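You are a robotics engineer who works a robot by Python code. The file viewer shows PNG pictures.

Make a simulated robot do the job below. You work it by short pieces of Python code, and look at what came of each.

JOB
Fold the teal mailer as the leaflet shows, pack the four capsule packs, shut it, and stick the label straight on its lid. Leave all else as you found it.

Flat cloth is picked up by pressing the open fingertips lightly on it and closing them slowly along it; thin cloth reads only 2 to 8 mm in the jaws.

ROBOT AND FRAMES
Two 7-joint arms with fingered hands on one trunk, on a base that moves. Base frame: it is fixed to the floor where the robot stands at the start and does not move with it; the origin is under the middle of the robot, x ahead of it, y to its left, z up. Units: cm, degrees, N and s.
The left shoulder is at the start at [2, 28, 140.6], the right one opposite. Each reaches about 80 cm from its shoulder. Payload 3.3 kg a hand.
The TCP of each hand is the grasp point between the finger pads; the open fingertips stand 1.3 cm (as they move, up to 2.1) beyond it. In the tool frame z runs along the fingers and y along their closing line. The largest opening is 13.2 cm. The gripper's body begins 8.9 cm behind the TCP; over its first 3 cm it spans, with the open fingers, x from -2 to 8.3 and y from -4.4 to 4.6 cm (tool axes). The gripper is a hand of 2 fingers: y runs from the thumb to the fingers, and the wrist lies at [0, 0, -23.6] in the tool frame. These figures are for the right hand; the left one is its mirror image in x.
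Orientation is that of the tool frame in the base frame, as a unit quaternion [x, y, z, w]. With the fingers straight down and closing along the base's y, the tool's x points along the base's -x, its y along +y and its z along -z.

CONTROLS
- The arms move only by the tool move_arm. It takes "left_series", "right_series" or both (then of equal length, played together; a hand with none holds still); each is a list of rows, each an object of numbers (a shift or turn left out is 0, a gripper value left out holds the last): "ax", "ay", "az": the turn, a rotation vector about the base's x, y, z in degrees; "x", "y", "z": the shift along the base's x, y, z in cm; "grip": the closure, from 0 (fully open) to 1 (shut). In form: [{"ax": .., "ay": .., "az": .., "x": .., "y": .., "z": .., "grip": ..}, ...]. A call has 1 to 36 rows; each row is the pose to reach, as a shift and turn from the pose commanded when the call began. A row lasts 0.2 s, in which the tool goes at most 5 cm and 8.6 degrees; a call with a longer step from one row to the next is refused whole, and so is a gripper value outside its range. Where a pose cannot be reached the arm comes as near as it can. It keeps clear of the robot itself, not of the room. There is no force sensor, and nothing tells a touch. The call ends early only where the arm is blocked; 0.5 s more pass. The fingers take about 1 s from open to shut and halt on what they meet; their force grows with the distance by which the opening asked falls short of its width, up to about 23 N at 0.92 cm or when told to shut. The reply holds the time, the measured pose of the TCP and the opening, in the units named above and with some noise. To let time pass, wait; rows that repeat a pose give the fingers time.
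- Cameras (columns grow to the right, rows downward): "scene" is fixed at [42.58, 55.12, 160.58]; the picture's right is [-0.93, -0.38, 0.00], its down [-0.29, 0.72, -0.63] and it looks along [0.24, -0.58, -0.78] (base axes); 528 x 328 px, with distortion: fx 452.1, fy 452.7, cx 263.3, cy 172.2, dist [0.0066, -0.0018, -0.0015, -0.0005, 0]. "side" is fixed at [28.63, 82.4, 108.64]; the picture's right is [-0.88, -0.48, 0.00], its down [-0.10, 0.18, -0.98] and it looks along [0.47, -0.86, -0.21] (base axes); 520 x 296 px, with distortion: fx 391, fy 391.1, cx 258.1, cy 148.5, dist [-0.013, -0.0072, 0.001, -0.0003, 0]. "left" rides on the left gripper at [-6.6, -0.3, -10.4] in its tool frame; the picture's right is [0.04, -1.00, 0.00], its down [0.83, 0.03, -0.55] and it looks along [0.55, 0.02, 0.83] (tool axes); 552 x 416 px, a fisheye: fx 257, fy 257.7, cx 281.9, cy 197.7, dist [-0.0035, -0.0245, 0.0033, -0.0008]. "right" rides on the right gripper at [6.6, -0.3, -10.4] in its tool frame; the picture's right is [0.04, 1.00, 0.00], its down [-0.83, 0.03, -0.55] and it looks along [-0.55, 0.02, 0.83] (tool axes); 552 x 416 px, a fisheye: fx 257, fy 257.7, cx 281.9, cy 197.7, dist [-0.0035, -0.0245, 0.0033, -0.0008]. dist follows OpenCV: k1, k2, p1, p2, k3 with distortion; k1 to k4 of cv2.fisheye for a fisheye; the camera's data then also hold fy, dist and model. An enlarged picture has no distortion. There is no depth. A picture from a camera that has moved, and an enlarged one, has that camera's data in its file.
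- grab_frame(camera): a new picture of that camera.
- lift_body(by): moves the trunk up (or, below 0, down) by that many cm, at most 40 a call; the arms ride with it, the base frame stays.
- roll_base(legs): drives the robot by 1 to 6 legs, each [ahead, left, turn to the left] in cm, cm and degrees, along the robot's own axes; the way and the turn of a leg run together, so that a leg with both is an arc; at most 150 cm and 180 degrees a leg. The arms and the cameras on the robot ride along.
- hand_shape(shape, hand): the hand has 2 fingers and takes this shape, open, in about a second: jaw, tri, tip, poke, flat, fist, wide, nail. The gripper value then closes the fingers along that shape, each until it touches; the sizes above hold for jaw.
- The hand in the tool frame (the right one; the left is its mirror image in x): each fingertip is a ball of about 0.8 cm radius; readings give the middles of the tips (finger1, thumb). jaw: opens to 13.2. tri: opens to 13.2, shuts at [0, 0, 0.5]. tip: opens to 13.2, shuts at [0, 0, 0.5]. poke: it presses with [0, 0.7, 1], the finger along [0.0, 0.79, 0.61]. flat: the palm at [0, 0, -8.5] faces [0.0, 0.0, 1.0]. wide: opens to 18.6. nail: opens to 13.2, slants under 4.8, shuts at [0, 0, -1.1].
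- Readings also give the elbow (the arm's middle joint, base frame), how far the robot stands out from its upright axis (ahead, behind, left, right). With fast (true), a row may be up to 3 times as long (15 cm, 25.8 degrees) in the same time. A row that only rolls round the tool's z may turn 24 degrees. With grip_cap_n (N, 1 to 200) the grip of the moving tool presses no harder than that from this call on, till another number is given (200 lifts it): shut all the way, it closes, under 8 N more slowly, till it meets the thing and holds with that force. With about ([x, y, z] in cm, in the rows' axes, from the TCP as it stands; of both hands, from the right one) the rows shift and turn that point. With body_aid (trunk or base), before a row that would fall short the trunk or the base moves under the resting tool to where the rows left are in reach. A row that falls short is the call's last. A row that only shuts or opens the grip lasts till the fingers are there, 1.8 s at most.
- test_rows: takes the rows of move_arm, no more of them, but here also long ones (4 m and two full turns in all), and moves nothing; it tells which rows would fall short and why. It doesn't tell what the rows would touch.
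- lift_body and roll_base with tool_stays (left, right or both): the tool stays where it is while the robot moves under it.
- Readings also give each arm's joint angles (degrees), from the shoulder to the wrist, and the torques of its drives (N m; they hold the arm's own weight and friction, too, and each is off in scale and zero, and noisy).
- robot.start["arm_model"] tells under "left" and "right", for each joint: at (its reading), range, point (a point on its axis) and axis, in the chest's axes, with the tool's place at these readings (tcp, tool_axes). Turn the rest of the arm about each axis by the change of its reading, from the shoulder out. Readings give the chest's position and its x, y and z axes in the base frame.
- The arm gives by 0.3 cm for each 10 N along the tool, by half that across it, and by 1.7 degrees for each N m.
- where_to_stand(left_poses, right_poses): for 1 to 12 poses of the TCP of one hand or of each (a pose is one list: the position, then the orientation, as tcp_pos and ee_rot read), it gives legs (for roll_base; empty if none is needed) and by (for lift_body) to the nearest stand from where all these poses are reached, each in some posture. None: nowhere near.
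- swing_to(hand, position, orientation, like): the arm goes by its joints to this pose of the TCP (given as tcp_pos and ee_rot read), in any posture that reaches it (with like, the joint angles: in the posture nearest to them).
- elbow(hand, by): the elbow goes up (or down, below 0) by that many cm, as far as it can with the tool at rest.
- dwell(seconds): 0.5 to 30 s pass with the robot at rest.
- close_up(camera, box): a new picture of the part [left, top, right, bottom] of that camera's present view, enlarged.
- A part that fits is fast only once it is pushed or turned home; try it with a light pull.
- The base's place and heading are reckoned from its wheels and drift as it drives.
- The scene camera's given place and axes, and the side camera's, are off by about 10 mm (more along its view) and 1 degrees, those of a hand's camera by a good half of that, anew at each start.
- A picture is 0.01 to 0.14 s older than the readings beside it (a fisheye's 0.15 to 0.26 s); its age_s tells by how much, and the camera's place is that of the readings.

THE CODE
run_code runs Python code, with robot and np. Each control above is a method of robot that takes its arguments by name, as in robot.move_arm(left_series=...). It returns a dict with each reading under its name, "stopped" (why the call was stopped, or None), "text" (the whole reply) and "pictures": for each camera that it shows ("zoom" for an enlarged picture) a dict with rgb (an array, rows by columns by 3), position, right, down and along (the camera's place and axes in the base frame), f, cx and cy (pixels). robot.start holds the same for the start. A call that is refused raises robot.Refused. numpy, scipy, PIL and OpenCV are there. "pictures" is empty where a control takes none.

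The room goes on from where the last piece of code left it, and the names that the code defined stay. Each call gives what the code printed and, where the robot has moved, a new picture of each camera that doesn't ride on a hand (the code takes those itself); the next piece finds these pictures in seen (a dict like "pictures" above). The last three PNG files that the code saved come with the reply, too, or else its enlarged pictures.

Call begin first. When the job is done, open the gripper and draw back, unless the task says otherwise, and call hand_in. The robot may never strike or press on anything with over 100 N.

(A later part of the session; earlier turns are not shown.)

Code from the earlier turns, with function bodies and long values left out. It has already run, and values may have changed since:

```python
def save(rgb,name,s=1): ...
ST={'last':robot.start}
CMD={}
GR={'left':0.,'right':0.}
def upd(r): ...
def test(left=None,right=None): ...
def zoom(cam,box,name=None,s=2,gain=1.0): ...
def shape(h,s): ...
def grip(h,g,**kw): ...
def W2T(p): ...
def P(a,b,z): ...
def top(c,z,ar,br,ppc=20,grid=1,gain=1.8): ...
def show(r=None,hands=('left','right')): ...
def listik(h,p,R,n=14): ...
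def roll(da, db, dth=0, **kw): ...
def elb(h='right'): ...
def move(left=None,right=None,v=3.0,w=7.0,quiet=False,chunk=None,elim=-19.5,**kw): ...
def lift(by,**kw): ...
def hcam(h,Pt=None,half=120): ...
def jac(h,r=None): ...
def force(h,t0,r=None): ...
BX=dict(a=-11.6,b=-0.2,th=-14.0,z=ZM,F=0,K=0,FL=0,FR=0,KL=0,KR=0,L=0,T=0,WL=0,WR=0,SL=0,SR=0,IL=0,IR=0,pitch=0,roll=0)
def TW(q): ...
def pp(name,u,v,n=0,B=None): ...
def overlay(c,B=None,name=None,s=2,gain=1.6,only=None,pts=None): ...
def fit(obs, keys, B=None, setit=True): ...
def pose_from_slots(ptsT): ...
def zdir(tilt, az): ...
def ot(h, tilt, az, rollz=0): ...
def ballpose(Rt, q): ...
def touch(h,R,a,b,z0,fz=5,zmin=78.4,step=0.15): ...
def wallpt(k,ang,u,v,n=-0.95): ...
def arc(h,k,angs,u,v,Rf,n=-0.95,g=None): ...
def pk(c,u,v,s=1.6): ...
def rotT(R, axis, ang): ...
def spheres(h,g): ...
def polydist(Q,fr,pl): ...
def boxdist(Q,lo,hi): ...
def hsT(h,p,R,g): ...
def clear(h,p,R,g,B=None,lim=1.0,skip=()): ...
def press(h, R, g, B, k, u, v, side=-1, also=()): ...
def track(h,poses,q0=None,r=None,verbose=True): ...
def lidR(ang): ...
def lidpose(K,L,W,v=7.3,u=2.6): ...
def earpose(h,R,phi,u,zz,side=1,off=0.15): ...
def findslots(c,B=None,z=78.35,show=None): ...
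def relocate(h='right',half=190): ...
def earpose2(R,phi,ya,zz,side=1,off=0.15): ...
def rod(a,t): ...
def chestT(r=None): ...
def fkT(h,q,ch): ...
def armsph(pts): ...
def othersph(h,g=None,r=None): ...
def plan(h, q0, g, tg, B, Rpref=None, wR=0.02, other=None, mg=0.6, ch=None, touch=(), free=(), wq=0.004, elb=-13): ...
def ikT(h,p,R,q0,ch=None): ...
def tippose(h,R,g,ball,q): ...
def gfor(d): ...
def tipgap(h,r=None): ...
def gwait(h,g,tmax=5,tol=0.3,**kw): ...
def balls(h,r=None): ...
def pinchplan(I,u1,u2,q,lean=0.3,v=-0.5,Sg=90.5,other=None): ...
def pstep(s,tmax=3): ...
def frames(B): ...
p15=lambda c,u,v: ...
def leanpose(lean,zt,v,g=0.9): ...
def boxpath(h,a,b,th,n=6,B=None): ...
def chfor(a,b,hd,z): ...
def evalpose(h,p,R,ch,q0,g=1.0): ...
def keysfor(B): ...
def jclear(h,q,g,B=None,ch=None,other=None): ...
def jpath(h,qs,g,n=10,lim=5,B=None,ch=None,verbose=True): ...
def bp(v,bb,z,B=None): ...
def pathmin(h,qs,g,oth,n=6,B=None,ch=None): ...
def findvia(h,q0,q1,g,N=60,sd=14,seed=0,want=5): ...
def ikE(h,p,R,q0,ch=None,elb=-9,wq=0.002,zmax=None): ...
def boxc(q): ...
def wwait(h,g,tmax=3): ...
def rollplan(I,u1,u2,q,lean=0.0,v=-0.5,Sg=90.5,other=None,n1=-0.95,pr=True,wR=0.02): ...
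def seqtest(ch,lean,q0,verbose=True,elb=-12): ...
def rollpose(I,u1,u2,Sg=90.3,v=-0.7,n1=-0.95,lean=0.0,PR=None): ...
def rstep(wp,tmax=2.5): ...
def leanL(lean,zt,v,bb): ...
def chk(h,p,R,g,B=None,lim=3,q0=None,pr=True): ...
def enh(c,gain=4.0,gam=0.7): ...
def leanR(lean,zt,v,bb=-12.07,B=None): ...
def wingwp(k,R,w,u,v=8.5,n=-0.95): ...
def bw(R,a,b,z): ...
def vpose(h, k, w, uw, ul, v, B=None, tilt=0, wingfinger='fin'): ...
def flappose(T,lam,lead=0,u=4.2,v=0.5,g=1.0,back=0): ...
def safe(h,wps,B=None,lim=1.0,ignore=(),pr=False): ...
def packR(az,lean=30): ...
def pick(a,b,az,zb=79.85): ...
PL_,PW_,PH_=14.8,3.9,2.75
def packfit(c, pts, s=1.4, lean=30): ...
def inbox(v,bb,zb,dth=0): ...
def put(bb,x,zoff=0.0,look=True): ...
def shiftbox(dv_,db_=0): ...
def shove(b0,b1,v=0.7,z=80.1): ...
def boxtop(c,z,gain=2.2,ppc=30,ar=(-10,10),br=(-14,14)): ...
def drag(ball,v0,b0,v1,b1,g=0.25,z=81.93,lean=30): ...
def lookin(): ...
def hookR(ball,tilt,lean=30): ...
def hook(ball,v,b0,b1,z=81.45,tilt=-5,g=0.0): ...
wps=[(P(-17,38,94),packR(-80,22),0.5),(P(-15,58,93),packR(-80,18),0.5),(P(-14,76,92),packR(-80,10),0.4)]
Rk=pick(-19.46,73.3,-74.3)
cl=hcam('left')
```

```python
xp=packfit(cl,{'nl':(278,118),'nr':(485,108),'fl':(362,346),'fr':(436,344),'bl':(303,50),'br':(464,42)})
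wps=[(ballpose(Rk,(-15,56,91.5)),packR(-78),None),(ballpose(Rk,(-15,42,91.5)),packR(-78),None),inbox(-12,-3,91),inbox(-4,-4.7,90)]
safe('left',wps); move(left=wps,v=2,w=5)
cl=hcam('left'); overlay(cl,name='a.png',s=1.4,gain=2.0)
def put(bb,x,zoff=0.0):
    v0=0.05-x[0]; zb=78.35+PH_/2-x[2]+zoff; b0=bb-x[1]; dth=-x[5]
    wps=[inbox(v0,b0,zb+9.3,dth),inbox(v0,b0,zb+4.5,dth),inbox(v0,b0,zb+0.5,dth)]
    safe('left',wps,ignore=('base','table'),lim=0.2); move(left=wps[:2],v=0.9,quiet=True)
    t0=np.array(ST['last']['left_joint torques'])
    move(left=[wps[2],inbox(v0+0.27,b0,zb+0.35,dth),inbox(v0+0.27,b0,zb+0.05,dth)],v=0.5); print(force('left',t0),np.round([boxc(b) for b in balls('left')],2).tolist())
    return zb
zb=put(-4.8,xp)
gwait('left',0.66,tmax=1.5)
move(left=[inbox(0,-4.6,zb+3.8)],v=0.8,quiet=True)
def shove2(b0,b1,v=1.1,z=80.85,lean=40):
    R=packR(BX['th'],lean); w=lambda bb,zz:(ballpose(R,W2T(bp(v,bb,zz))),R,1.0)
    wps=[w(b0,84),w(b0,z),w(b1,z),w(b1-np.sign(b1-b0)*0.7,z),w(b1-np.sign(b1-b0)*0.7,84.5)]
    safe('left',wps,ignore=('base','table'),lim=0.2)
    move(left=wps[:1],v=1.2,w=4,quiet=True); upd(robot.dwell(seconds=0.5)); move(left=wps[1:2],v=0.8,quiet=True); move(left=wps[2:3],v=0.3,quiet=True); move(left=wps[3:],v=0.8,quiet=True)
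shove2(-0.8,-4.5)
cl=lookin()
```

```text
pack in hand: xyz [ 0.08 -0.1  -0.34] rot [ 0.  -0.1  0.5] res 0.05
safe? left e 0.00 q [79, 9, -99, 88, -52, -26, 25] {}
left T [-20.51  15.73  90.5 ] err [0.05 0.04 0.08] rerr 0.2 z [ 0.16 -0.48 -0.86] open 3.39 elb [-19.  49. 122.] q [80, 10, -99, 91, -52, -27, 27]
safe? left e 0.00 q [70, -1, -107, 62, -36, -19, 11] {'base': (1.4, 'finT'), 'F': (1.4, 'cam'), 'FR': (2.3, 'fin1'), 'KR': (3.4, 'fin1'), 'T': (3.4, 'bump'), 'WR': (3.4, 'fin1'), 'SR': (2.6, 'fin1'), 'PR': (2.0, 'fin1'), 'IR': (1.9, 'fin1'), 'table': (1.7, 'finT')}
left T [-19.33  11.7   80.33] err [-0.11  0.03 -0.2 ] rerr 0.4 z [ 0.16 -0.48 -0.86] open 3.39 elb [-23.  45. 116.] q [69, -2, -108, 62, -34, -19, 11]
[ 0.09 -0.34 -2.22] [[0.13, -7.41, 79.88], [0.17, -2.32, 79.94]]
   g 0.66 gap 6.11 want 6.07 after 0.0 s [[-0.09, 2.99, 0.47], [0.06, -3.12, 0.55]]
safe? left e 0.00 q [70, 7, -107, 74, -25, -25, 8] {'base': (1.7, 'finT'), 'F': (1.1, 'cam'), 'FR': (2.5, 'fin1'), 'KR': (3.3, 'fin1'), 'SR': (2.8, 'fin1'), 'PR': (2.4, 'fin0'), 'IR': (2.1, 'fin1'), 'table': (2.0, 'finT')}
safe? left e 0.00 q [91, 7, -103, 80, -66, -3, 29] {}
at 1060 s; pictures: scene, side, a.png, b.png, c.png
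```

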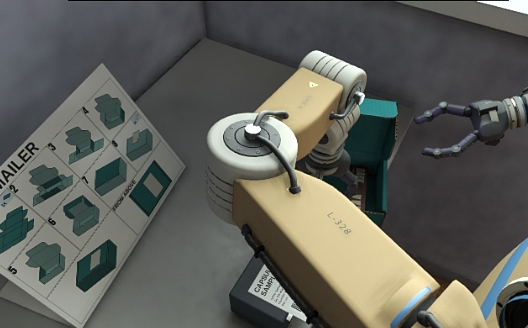

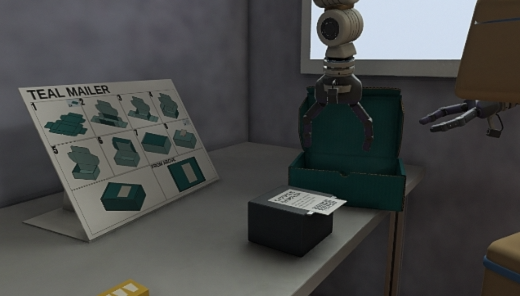

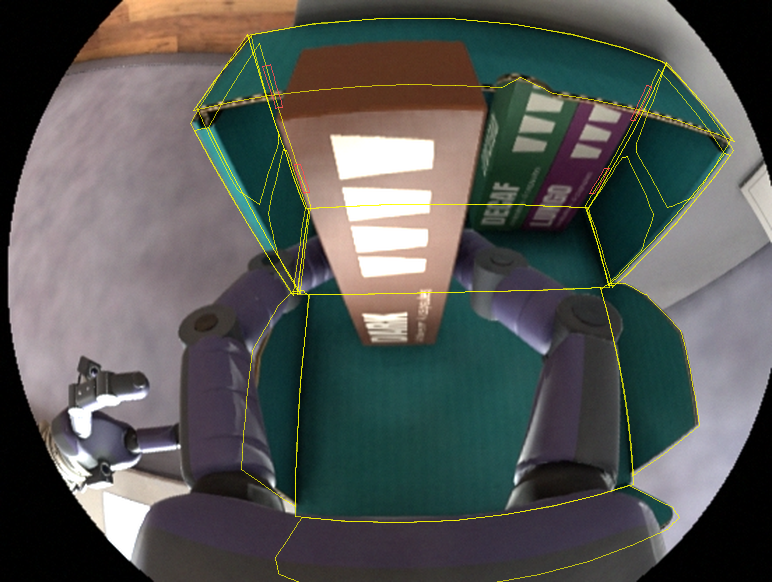

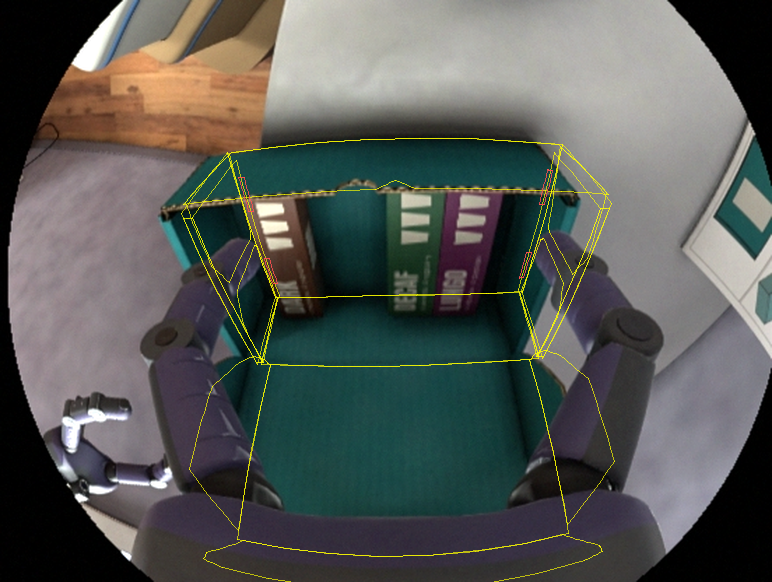

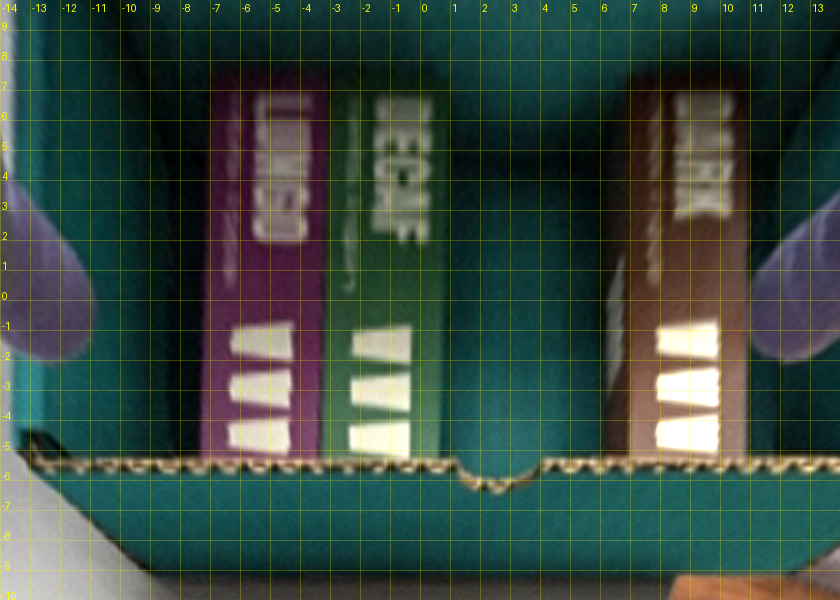

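```python
obs=[pk(cl,577,196,1.4)+('F',7.8,12.15,0),pk(cl,163,211,1.4)+('F',7.8,-12.15,0),pk(cl,538,143,1.4)+('base',-8.1,12.6,-0.15),pk(cl,210,157,1.4)+('base',-8.1,-12.6,-0.15),pk(cl,357,181,1.4)+('F',6.8,0,0)]
fit(obs,['a','b','th']); overlay(cl,name='a.png',s=1.4,gain=2.2)
R=packR(BX['th'],38); w=lambda z,g:(ballpose(R,W2T(bp(0.9,-1.95,z))),R,g)
wps=[(inbox(-4,-1.5,89)[0],packR(BX['th'],30),0.86),w(84,0.86),w(80.8,0.86)]; safe('left',wps+[w(80.8,0.62)],ignore=('base','table'),lim=0.2)
move(left=wps[:2],v=1.5,w=4,quiet=True); gwait('left',0.86,tmax=1); move(left=wps[2:],v=0.7,quiet=True)
for g in (0.8,0.74,0.68,0.62): gwait('left',g,tmax=1)
gwait('left',0.72,tmax=1); move(left=[w(85,0.72)],v=0.8,quiet=True)
cl=lookin()
```

```text
{'a': -16.49, 'b': 12.31, 'th': -71.43} res [0.2  0.18 0.17 0.33 0.27]
safe? left e 0.00 q [67, 3, -108, 65, -24, -22, 6] {'base': (1.7, 'finT'), 'F': (1.1, 'cam'), 'FR': (3.4, 'fin1'), 'PR': (3.2, 'fin1'), 'IR': (3.1, 'fin1'), 'table': (2.0, 'finT')}
   g 0.86 gap 3.57 want 3.43 after 0.0 s [[-0.03, 1.69, 0.5], [-0.07, -1.88, 0.44]]
   g 0.80 gap 4.43 want 4.23 after 0.0 s [[0.02, 2.25, 0.63], [0.05, -2.18, 0.51]]
   g 0.74 gap 5.31 want 5.03 after 0.5 s [[0.01, 2.69, 0.53], [-0.01, -2.62, 0.45]]
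   g 0.68 gap 5.94 want 5.81 after 0.0 s [[0.0, 3.02, 0.43], [-0.06, -2.92, 0.33]]
   g 0.62 gap 6.80 want 6.59 after 0.5 s [[0.0, 3.43, 0.66], [-0.02, -3.37, 0.51]]
   g 0.72 gap 5.04 want 5.29 after 0.0 s [[0.01, 2.45, 0.47], [0.03, -2.59, 0.55]]
safe? left e 0.00 q [91, 5, -103, 81, -67, -4, 32] {}
at 1075 s; pictures: scene, side, a.png, b.png, c.png
```

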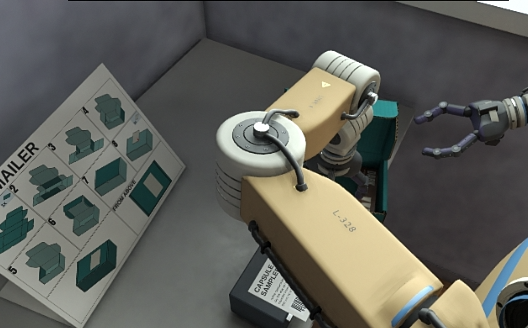

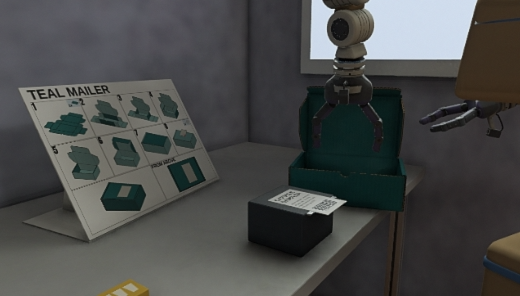

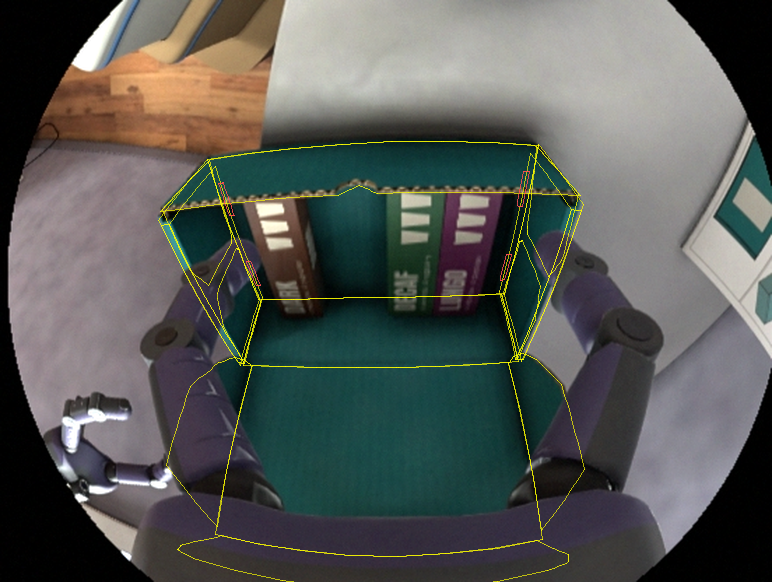

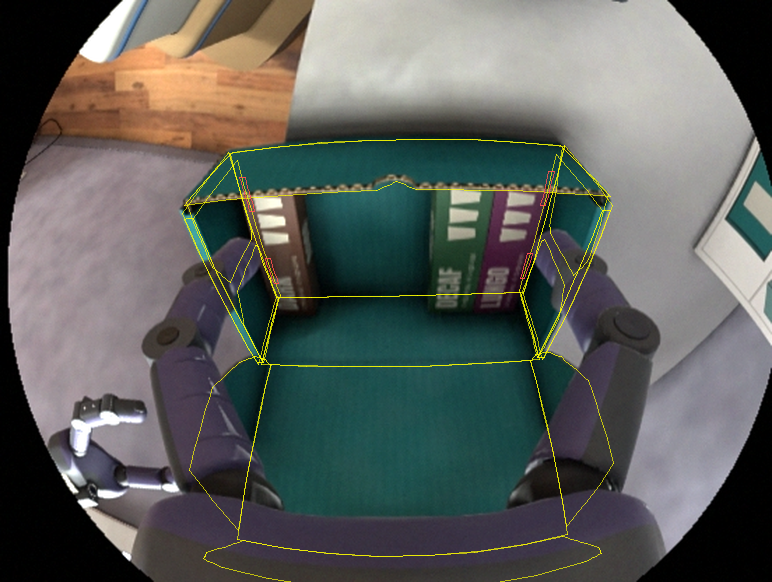

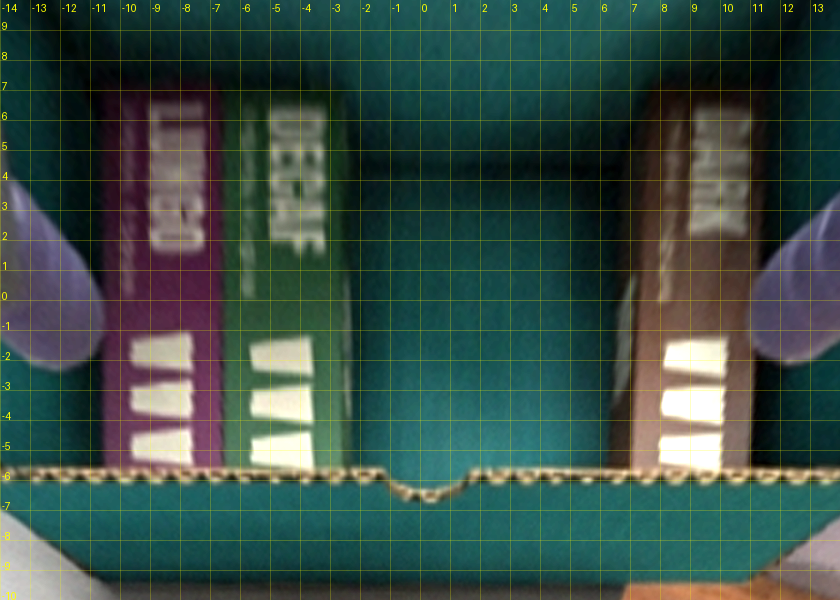

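```python
shiftbox(-0.22,-0.12)
wps=[(inbox(-7,-11.2,90.5)[0],packR(BX['th'],10),0.3)]; safe('left',wps); move(left=wps,v=1.5)
cl=hcam('left',bp(0,-11.2,81),110); save(enh(cl,3.2,0.8),'a.png',1.7); boxtop(cl,81.1,gain=3.5,ppc=50,ar=(-9,9),br=(-14,-4)).save('c.png')
print(boxc(W2T(cl['position'])))
```

```text
safe? left e 0.00 q [90, -14, -106, 76, -68, -4, 46] {}
left T [-29.54  15.67  90.75] err [ 0.06 -0.1  -0.17] rerr 0.4 z [ 0.06 -0.16 -0.98] open 9.18 elb [-24.  40. 125.] q [87, -12, -100, 77, -74, -9, 44]
[-15.37 -11.1  100.16]
at 1077 s; pictures: scene, side, a.png, c.png
```

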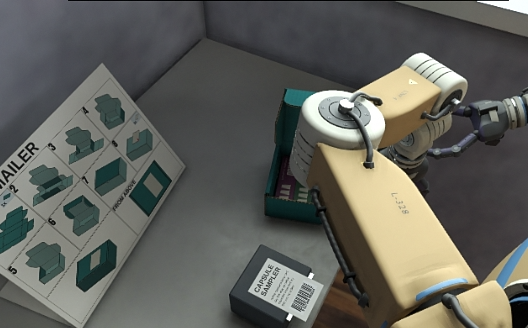

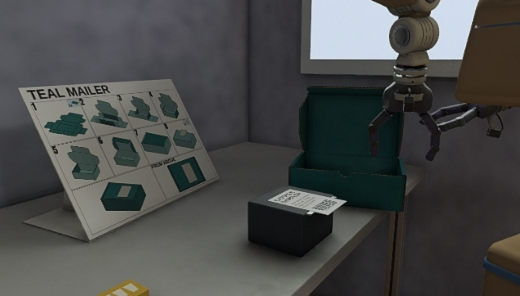

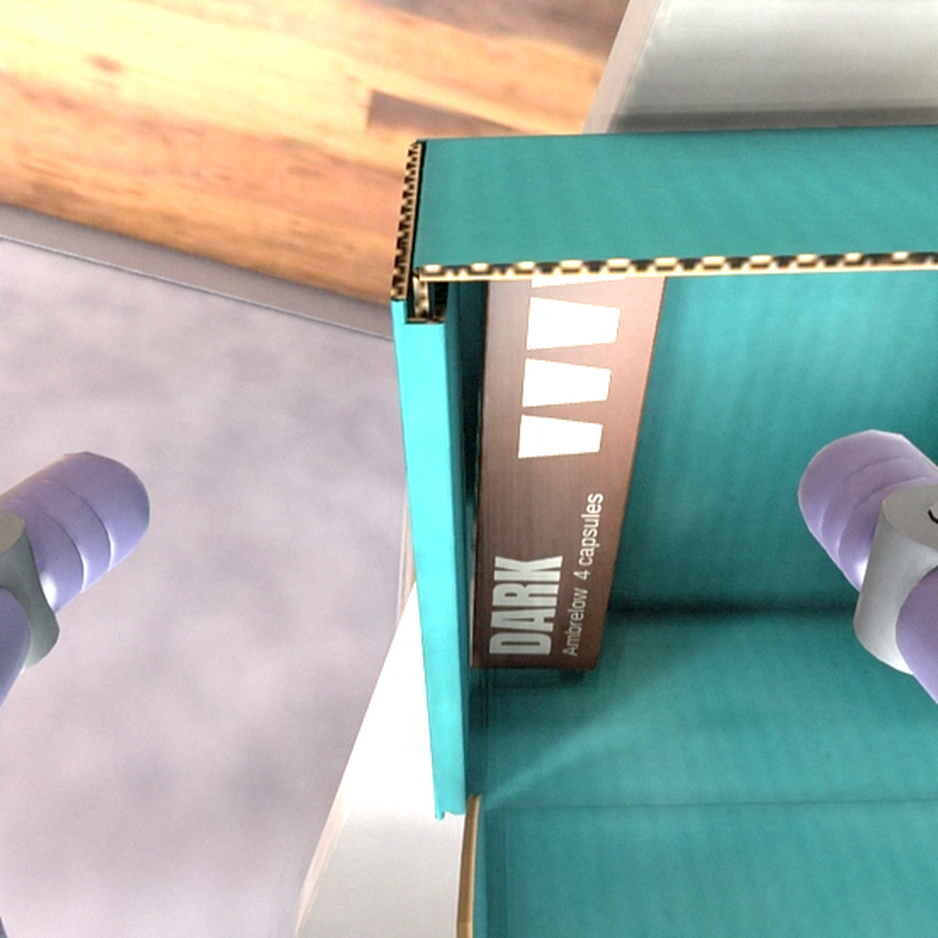

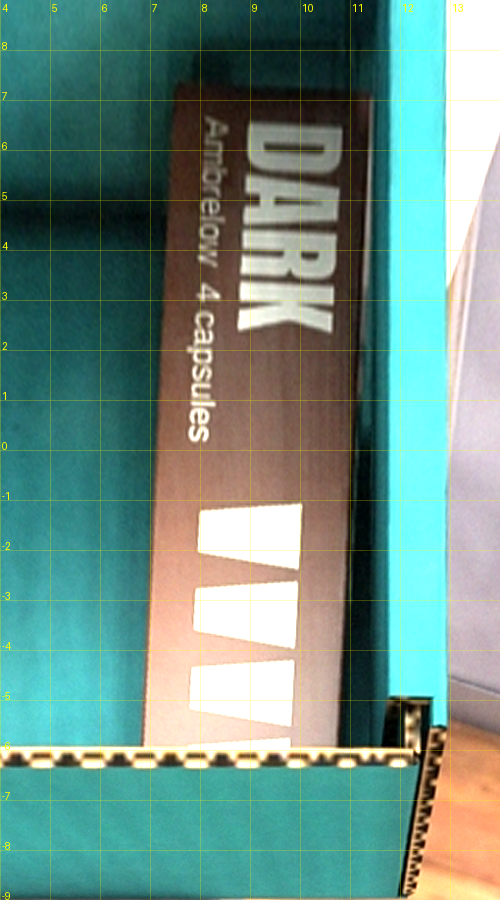

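```python
shiftbox(-0.1,0.12)
wps=[(inbox(-9,-3,92)[0],packR(BX['th'],18),0.5),(P(-17,38,94),packR(-80,25),0.58),(P(-14,58,93),packR(-86,28),0.58),(ballpose(packR(-91.5),(-11.54,76.3,90)),packR(-91.5),0.58)]; safe('left',wps); move(left=wps,v=2.5,w=6,quiet=True)
Rk=pick(-11.54,76.35,-91.5,zb=80.25)
cl=hcam('left'); save(np.clip(cl['rgb']*1.2,0,255),'b.png',1.4)
```

```text
safe? left e 0.00 q [87, 90, -114, 66, -61, 41, -84] {}
safe? left e 0.00 q [65, 86, -103, 64, -48, 44, -79] {}
safe? left e 0.00 q [52, 78, -104, 55, -30, 49, -71] {'table': (1.4, 'thuT')}
left T [-11.53  76.86  80.53] err [ 0.    0.27 -0.14] rerr 0.3 z [-0.01 -0.5  -0.87] open 5.55 elb [-27.  82. 121.] q [52, 79, -105, 57, -28, 48, -70]
   g 0.68 gap 5.74 want 5.81 after 0.0 s [[0.04, 2.79, 0.52], [0.05, -2.95, 0.39]]
opening 3.6 [[-14.02  76.7   80.17]
 [ -8.93  76.59  80.18]]
left T [-11.56  76.56  91.32] err [-0.03 -0.03 -0.1 ] rerr 0.6 z [-0.01 -0.5  -0.87] open 3.61 elb [-31.  85. 126.] q [71, 92, -95, 70, -63, 39, -84]
at 1094 s; pictures: scene, side, a.png, b.png
```

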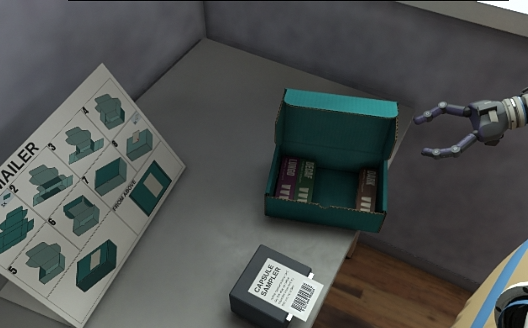

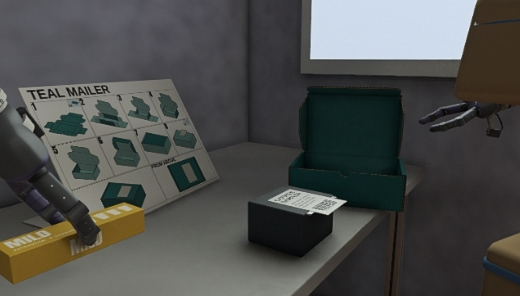

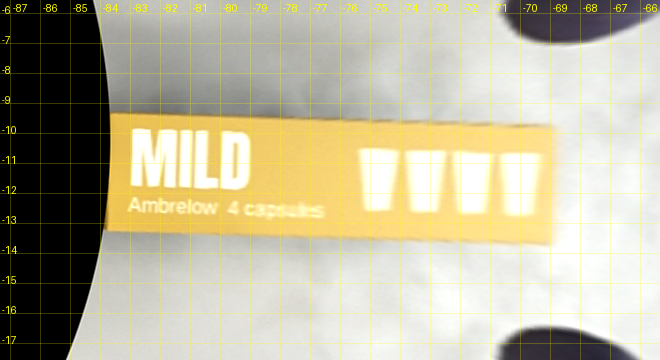

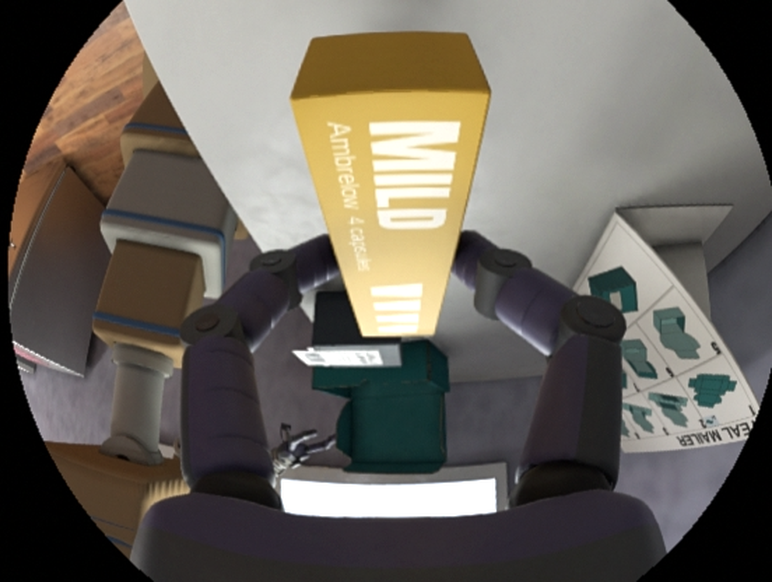

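```python
xp=packfit(cl,{'nl':(292,99),'nr':(490,92),'fl':(360,336),'fr':(434,335),'bl':(311,38),'br':(468,33)})
show(); print(GR, tipgap('left'))
Rk=CMD['left'][1]
wps=[(P(-14,58,92.5),Rk,None),(P(-15,42,93),packR(-82),None),inbox(-12,-2,91.5),inbox(-4,-2.1,90.5)]
safe('left',wps,lim=0.5)
```

```text
pack in hand: xyz [-0.09 -0.12 -0.73] rot [-0.6  0.3 -0.7] res 0.06
left T [-11.57  76.6   91.38] err [-0.03  0.01 -0.04] rerr 0.5 z [-0.01 -0.5  -0.86] open 3.61 elb [-31.  85. 126.] q [71, 92, -95, 69, -63, 39, -84]
right T [-31.79   1.31  95.08] err [-0.01  0.38  0.05] rerr 0.1 z [ 0.81  0.42 -0.4 ] open 6.45 elb [-76.  -8. 105.] q [0, 41, -8, 113, -48, -4, -53]
{'left': 1.0, 'right': 0.5} 5.090009823173232
safe? left e 0.00 q [77, 11, -93, 88, -55, -27, 22] {}
at 1094 s; pictures: none, as the robot has not moved
```

```python
move(left=wps,v=1.8)
c=hcam('left'); overlay(c,name='b.png',s=1.4,gain=2.2)
```

```text
left T [-20.09  15.96  90.96] err [-0.15  0.    0.04] rerr 0.3 z [ 0.16 -0.47 -0.87] open 3.59 elb [-19.  50. 121.] q [79, 11, -95, 91, -56, -28, 26]
at 1103 s; pictures: scene, side, b.png
```

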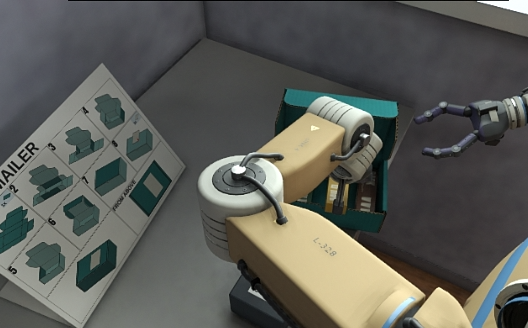

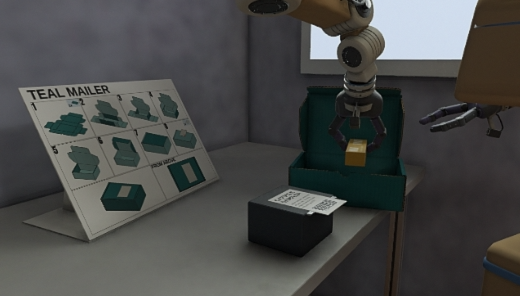

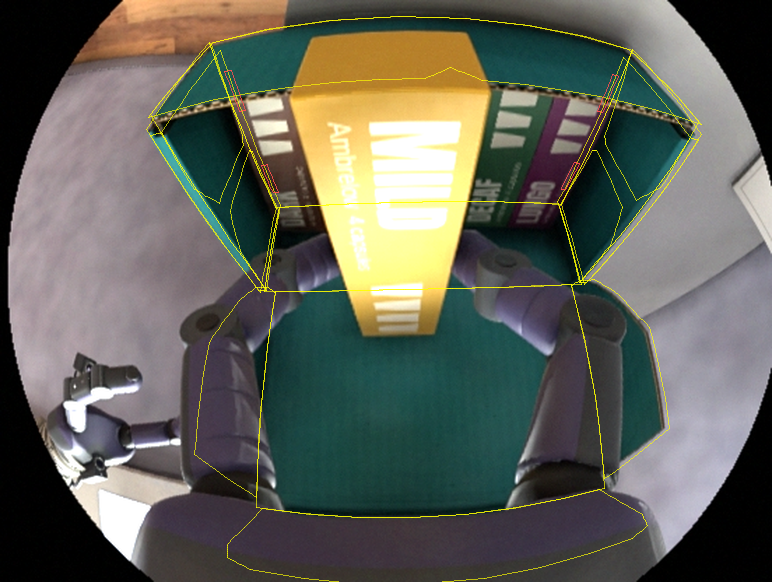

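```python
zb=put(-2.1,xp)
c=hcam('left'); overlay(c,name='b.png',s=1.4,gain=2.2)
```

```text
safe? left e 0.00 q [69, 0, -103, 62, -38, -20, 9] {'base': (1.8, 'finT'), 'F': (1.4, 'cam'), 'T': (3.2, 'bump'), 'table': (2.1, 'finT')}
left T [-18.59  11.82  80.94] err [-0.17  0.01  0.02] rerr 0.4 z [ 0.17 -0.48 -0.86] open 3.59 elb [-23.  45. 116.] q [68, 0, -104, 61, -37, -21, 8]
[ 0.4  -0.47 -3.35] [[0.36, -4.62, 80.55], [0.31, 0.47, 80.56]]
at 1109 s; pictures: scene, side, b.png
```

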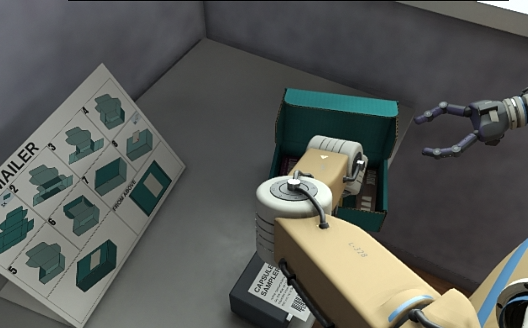

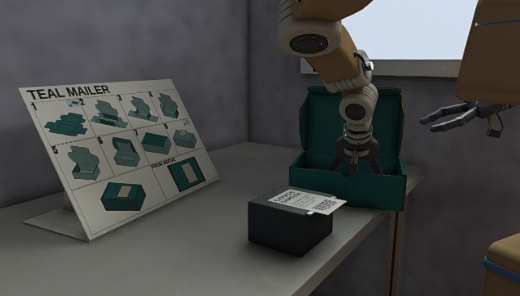

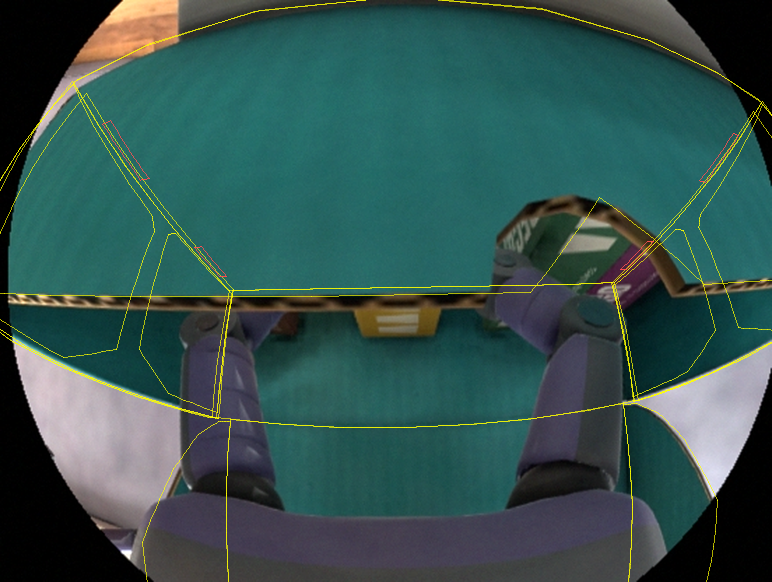

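```python
gwait('left',0.67,tmax=2.5)
p,R=CMD['left']
wps=[(p+[0,0,3],R,None),(p+[0,0,7],R,None)]
safe('left',wps,ignore=('base','table'),lim=0.3); move(left=wps,v=0.8,quiet=True)
c=lookin()
```

```text
g 0.67 gap 5.83 want 5.94 after 0.0 s [[0.03, 2.93, 0.45], [-0.01, -2.9, 0.43]]
safe? left e 0.00 q [76, 2, -98, 71, -48, -22, 16] {'base': (2.9, 'thuT'), 'F': (1.7, 'cam'), 'PR': (3.2, 'fin1'), 'IR': (3.2, 'fin1'), 'table': (3.2, 'thuT')}
safe? left e 0.00 q [91, 6, -103, 83, -67, -5, 33] {}
at 1115 s; pictures: scene, side, b.png, c.png
```

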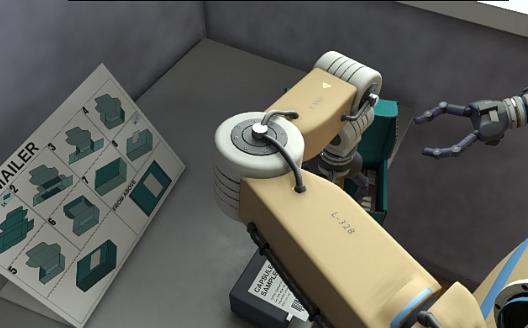

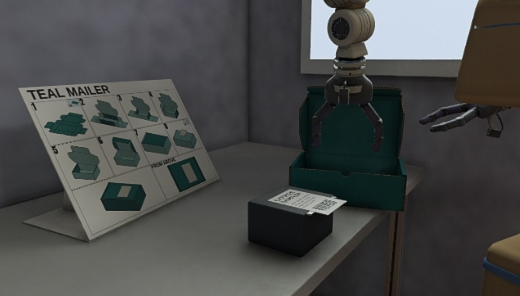

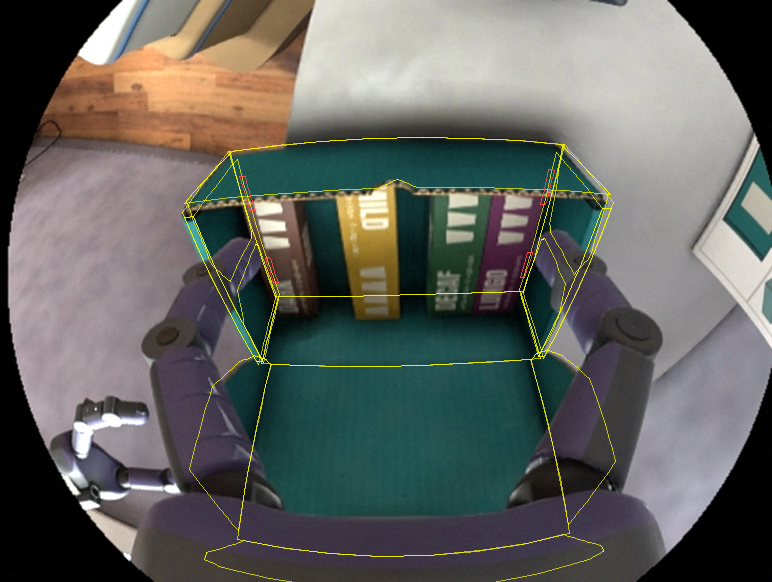

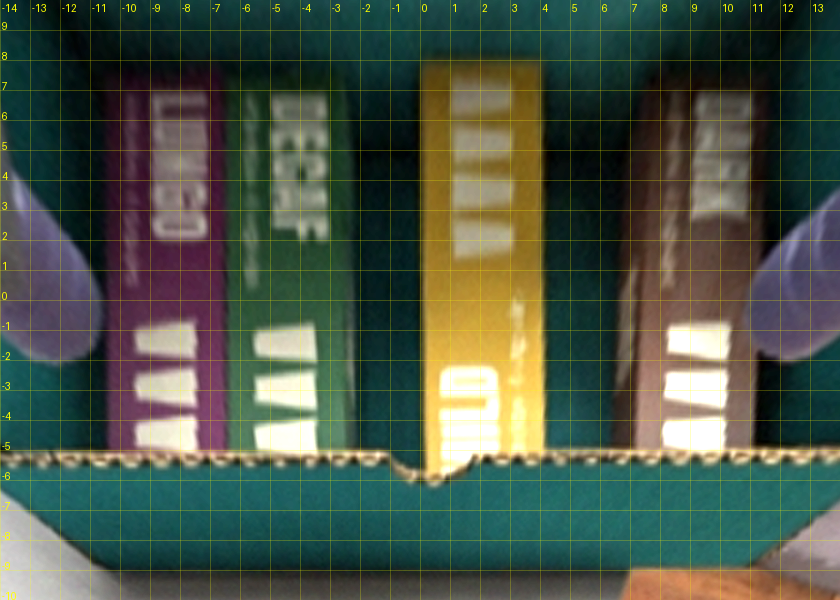

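```python
move(left=[(inbox(-7,0,94)[0],packR(BX['th'],25),None)],v=1.5,quiet=True)
shape('left','wide'); upd(robot.dwell(seconds=1.2))
WT={}
for g in (0,0.1,0.2,0.3,0.4,0.5,0.1):
    grip('left',g); upd(robot.dwell(seconds=0.7)); WT[g]=np.array(ST['last']['left_fingertips']); print(g,WT[g].tolist())
c=hcam('left'); save(np.clip(c['rgb']*2.0,0,255),'b.png',1.4)
z=zoom('side',[300,40,440,180],'c.png',s=1,gain=2.5)
```

```text
0 [[-0.02, 9.91, -1.02], [0.0, -10.23, -1.42]]
0.1 [[-0.01, 9.2, -0.6], [0.03, -9.2, -0.7]]
0.2 [[-0.01, 8.19, -0.06], [-0.06, -8.29, -0.02]]
0.3 [[0.01, 7.3, 0.43], [0.0, -7.32, 0.54]]
0.4 [[0.03, 6.32, 0.55], [0.0, -6.49, 0.48]]
0.5 [[-0.07, 5.42, 0.63], [0.04, -5.4, 0.51]]
0.1 [[0.0, 9.2, -0.6], [-0.04, -9.18, -0.71]]
at 1130 s; pictures: scene, side, b.png, c.png
```

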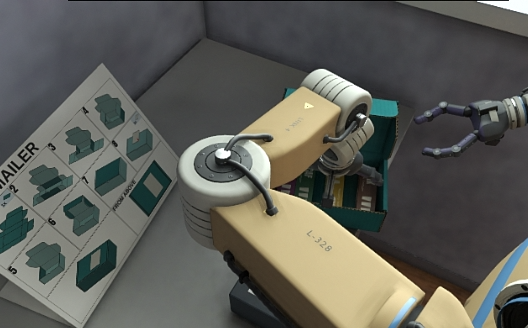

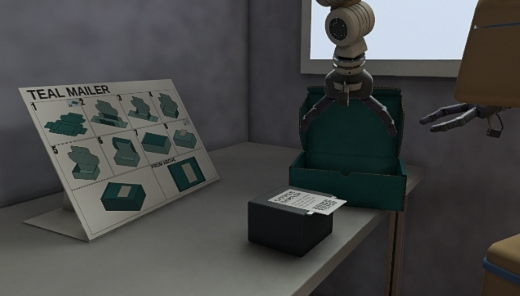

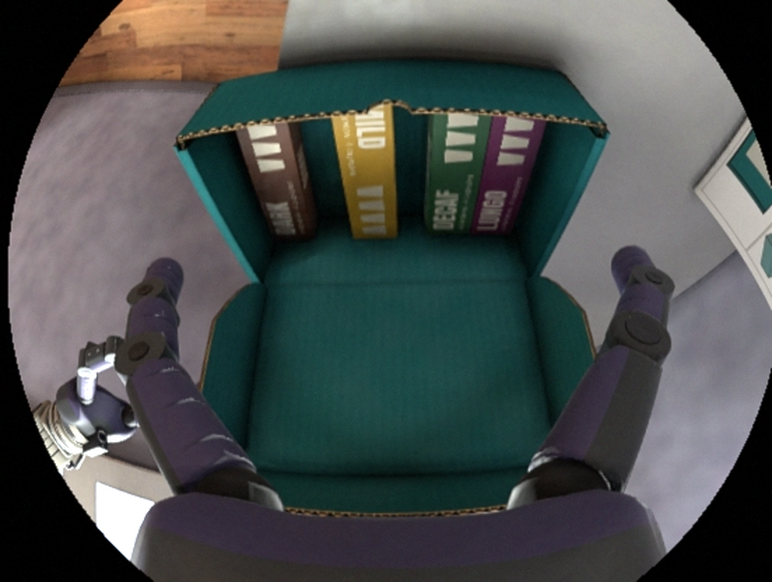

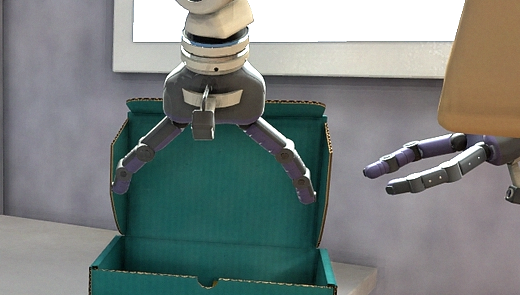

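```python
def wz(g): return float(np.interp(g,[0,0.1,0.2,0.3,0.4,0.5],[-1.25,-0.65,-0.04,0.48,0.52,0.57]))
Rw=packR(BX['th'],28)
def wpose(v,bb,z,g): return (bp(v,bb,z)-Rw.apply([0,0,wz(g)]),Rw,g)
for w in [wpose(-2,-0.3,90,0.1),wpose(0.2,-0.3,85,0.1),wpose(0.2,-0.3,81.8,0.1),wpose(0.5,-0.3,81.8,0.4)]:
    chk('left',w[0],w[1],0.0)
move(left=[wpose(-3,-0.3,90,0.1),wpose(-0.5,-0.3,86,0.1),wpose(0.3,-0.3,82.6,0.1)],v=1.0,quiet=True)
upd(robot.dwell(seconds=0.5)); t0=np.array(ST['last']['left_joint torques'])
print(np.round([boxc(b) for b in balls('left')],2).tolist())
for z in (82.2,82.0,81.85,81.7):
    move(left=[wpose(0.3,-0.3,z,0.1)],v=0.2,quiet=True); print(z,force('left',t0),np.round([boxc(b) for b in balls('left')],2).tolist(),ST['last']['left_fingertips'])
c=hcam('left'); save(np.clip(c['rgb']*2.0,0,255),'b.png',1.4)
```

```text
[-17.4  14.1  89.4] q [80, 6, -100, 76, -51, -18, 20] e 0.00 elb [-20.  47. 121.] {}
   [-16.7  12.   84.4] q [75, -1, -105, 61, -42, -14, 13] e 0.00 elb [-22.  44. 119.] {}
   [-16.7  12.   81.2] q [72, -4, -108, 54, -38, -12, 10] e 0.00 elb [-23.  44. 117.] {'base': 'finT 1.6', 'F': 'cam 0.9', 'table': 'finT 1.9'}
   [-16.8  12.3  82.3] q [73, -2, -107, 58, -39, -13, 11] e 0.00 elb [-22.  44. 117.] {'base': 'finT 2.7', 'F': 'cam 1.7', 'table': 'finT 3.0'}
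[[0.29, -9.53, 82.55], [0.15, 8.85, 82.67]]
82.2 [ 0.25 -1.   -1.07] [[0.27, -9.57, 81.92], [0.08, 8.81, 82.06]] [[0.0, 9.2, -0.6], [-0.04, -9.18, -0.71]]
82.0 [ 0.82 -1.49 -3.44] [[0.28, -9.43, 81.75], [0.17, 8.9, 81.86]] [[-0.02, 9.15, -0.63], [-0.04, -9.18, -0.71]]
81.85 [-0.13 -0.34 -4.1 ] [[0.32, -9.51, 81.83], [0.28, 8.94, 81.98]] [[-0.02, 9.15, -0.63], [0.04, -9.3, -0.74]]
81.7 [ 0.75 -2.42 -7.98] [[0.26, -9.51, 81.79], [0.22, 8.94, 81.94]] [[-0.02, 9.15, -0.63], [0.04, -9.3, -0.74]]
at 1137 s; pictures: scene, side, b.png
```

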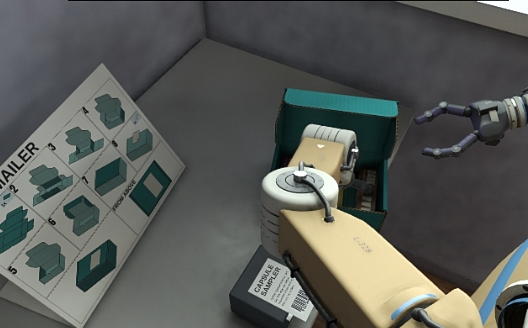

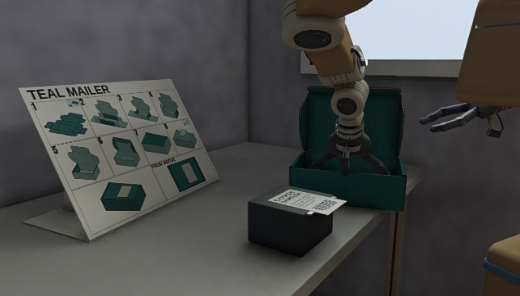

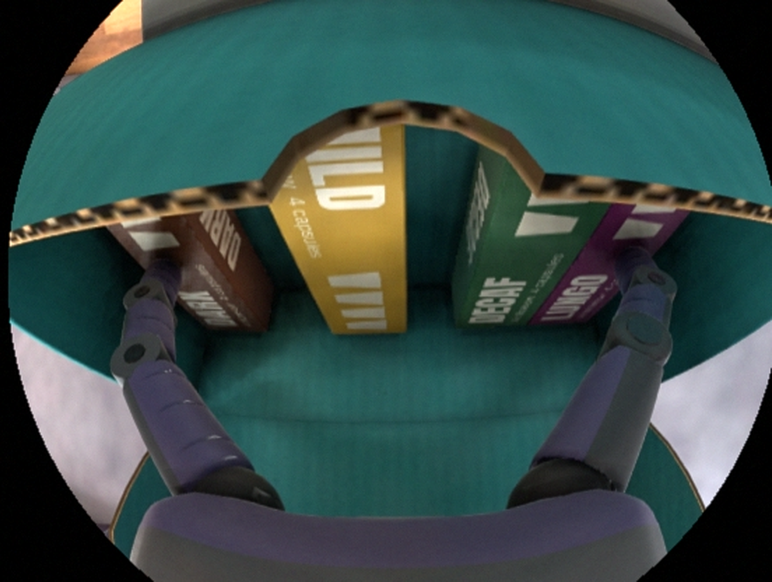

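```python
for g,v in ((0.14,0.33),(0.18,0.36),(0.22,0.39),(0.26,0.42)):
    move(left=[wpose(v,-0.3,81.75,g)],v=0.2,quiet=True); print(g,force('left',t0),np.round([boxc(b) for b in balls('left')],2).tolist())
c=hcam('left'); save(np.clip(c['rgb']*2.0,0,255),'b.png',1.4)
```

```text
0.14 [-0.02 -0.37 -7.71] [[0.4, -8.85, 81.86], [0.37, 8.18, 81.91]]
0.18 [ 0.23  0.72 -8.09] [[0.5, -8.45, 81.86], [0.36, 7.91, 81.97]]
0.22 [-1.52  1.53 -6.3 ] [[0.53, -8.05, 81.76], [0.5, 7.69, 81.89]]
0.26 [-1.    1.12 -8.63] [[0.49, -7.51, 82.07], [0.52, 7.23, 82.05]]
at 1141 s; pictures: scene, side, b.png
```

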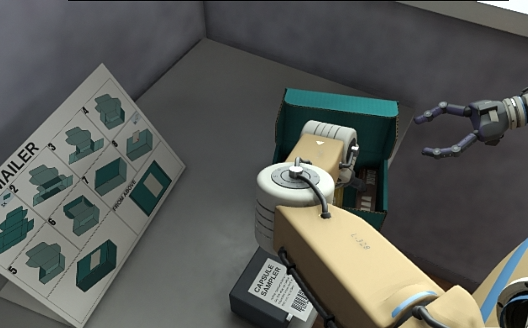

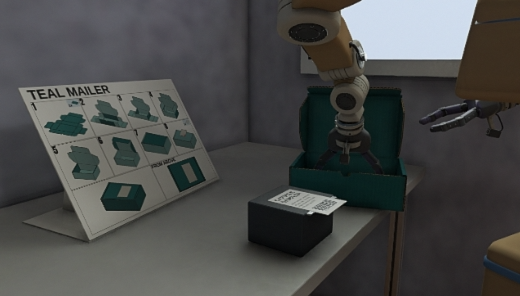

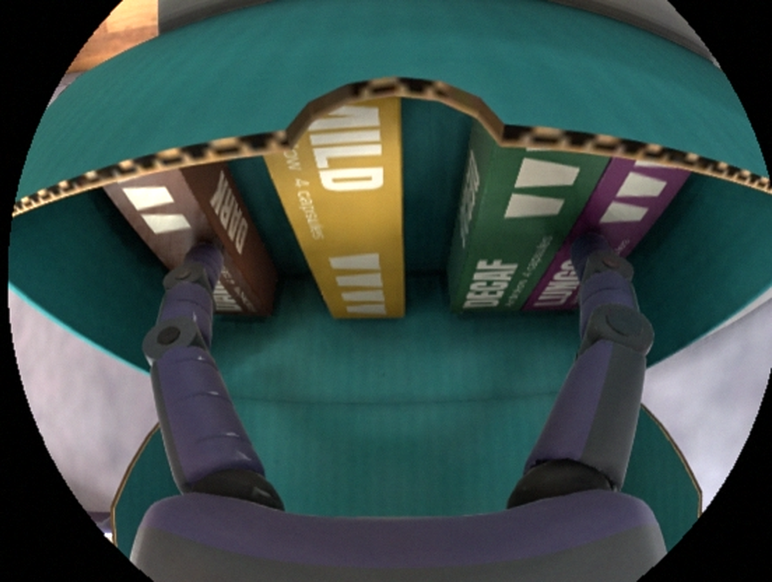

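```python
move(left=[wpose(0.3,-0.3,84,0.26),wpose(-2,-0.3,90,0.26)],v=1.0,quiet=True)
grip('left',0.02); upd(robot.dwell(seconds=0.7)); print(ST['last']['left_fingertips'])
def lookin2(g=None,z=92,v=-7,lean=5):
    wps=[(inbox(v,0,z)[0],packR(BX['th'],lean),g)]; move(left=wps,v=1.5,quiet=True)
    c=hcam('left'); overlay(c,name='b.png',s=1.4,gain=2.2); boxtop(c,81.1,gain=2.8).save('c.png'); return c
for a in ((-7,92,5),(-6,93,0),(-8,93,-8)):
    chk('left',inbox(a[0],0,a[1])[0],packR(BX['th'],a[2]),0.0)
c=lookin2(None,93,-7,2)
```

```text
[[-0.05, 9.99, -1.07], [0.05, -9.93, -1.36]]
   [-18.9  19.5  92.4] q [94, -7, -111, 63, -68, 10, 27] e 0.00 elb [-22.  41. 128.] {}
   [-18.6  18.5  93.4] q [97, -18, -123, 47, -67, 28, 24] e 0.01 elb [-26.  38. 129.] {}
   [-19.2  20.4  93.4] q [101, -23, -140, 49, -58, 45, 33] e 0.46 elb [-28.  36. 130.] {}
at 1148 s; pictures: scene, side, b.png, c.png
```

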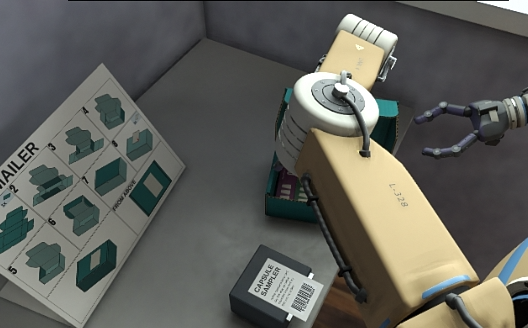

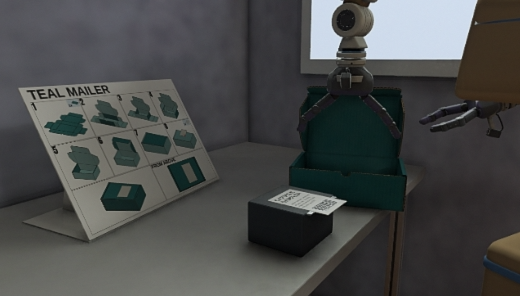

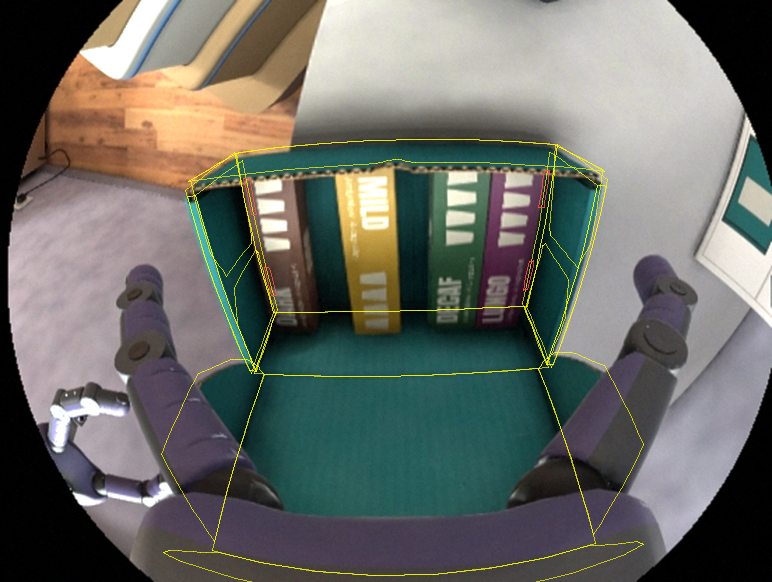

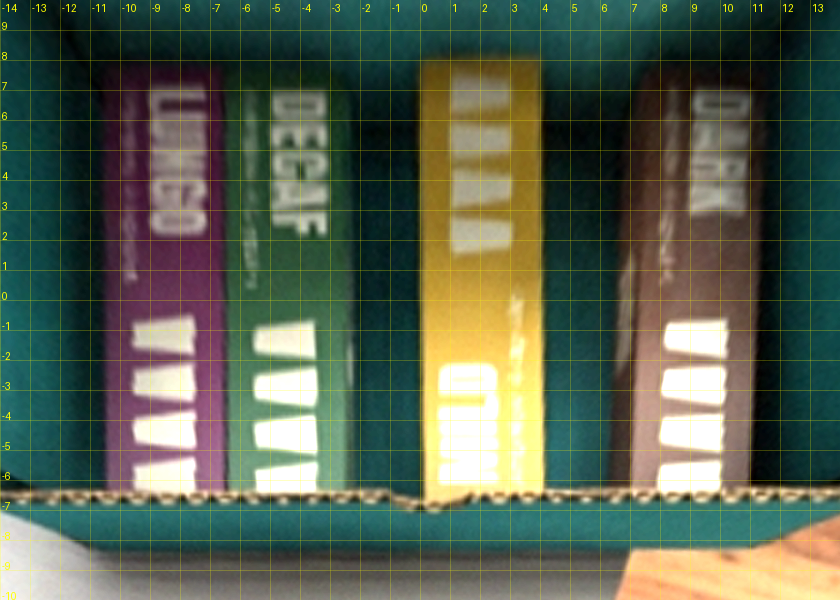

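```python
move(left=[(inbox(-8,0,93)[0],packR(BX['th'],15),None)],v=1.5,quiet=True)
shape('left','jaw'); upd(robot.dwell(seconds=1.0)); grip('left',0.3)
for a in ((-3,-11.05,89.5,10),(-2.5,-11.05,89.5,15),(-2,-11.05,89.5,20)):
    R=packR(BX['th'],a[3]); p=bp(*a[:3]); chk('left',p,R,0.3); print(boxc(W2T(p+R.apply([-6.6,-0.3,-10.4]))))
```

```text
[-28.   11.9  89.5] q [86, -21, -105, 54, -68, -1, 32] e 0.01 elb [-28.  36. 124.] {'T': 'bump 2.0'}
[-11.31 -10.75  98.6 ]
   [-27.9  11.5  89.5] q [83, -16, -100, 63, -67, -11, 33] e 0.01 elb [-26.  38. 123.] {'T': 'bump 2.7'}
[-11.57 -10.75  97.84]
   [-27.7  11.   89.5] q [80, -12, -98, 70, -64, -19, 33] e 0.00 elb [-25.  40. 122.] {}
[-11.76 -10.75  97.02]
at 1153 s; pictures: scene, side
```

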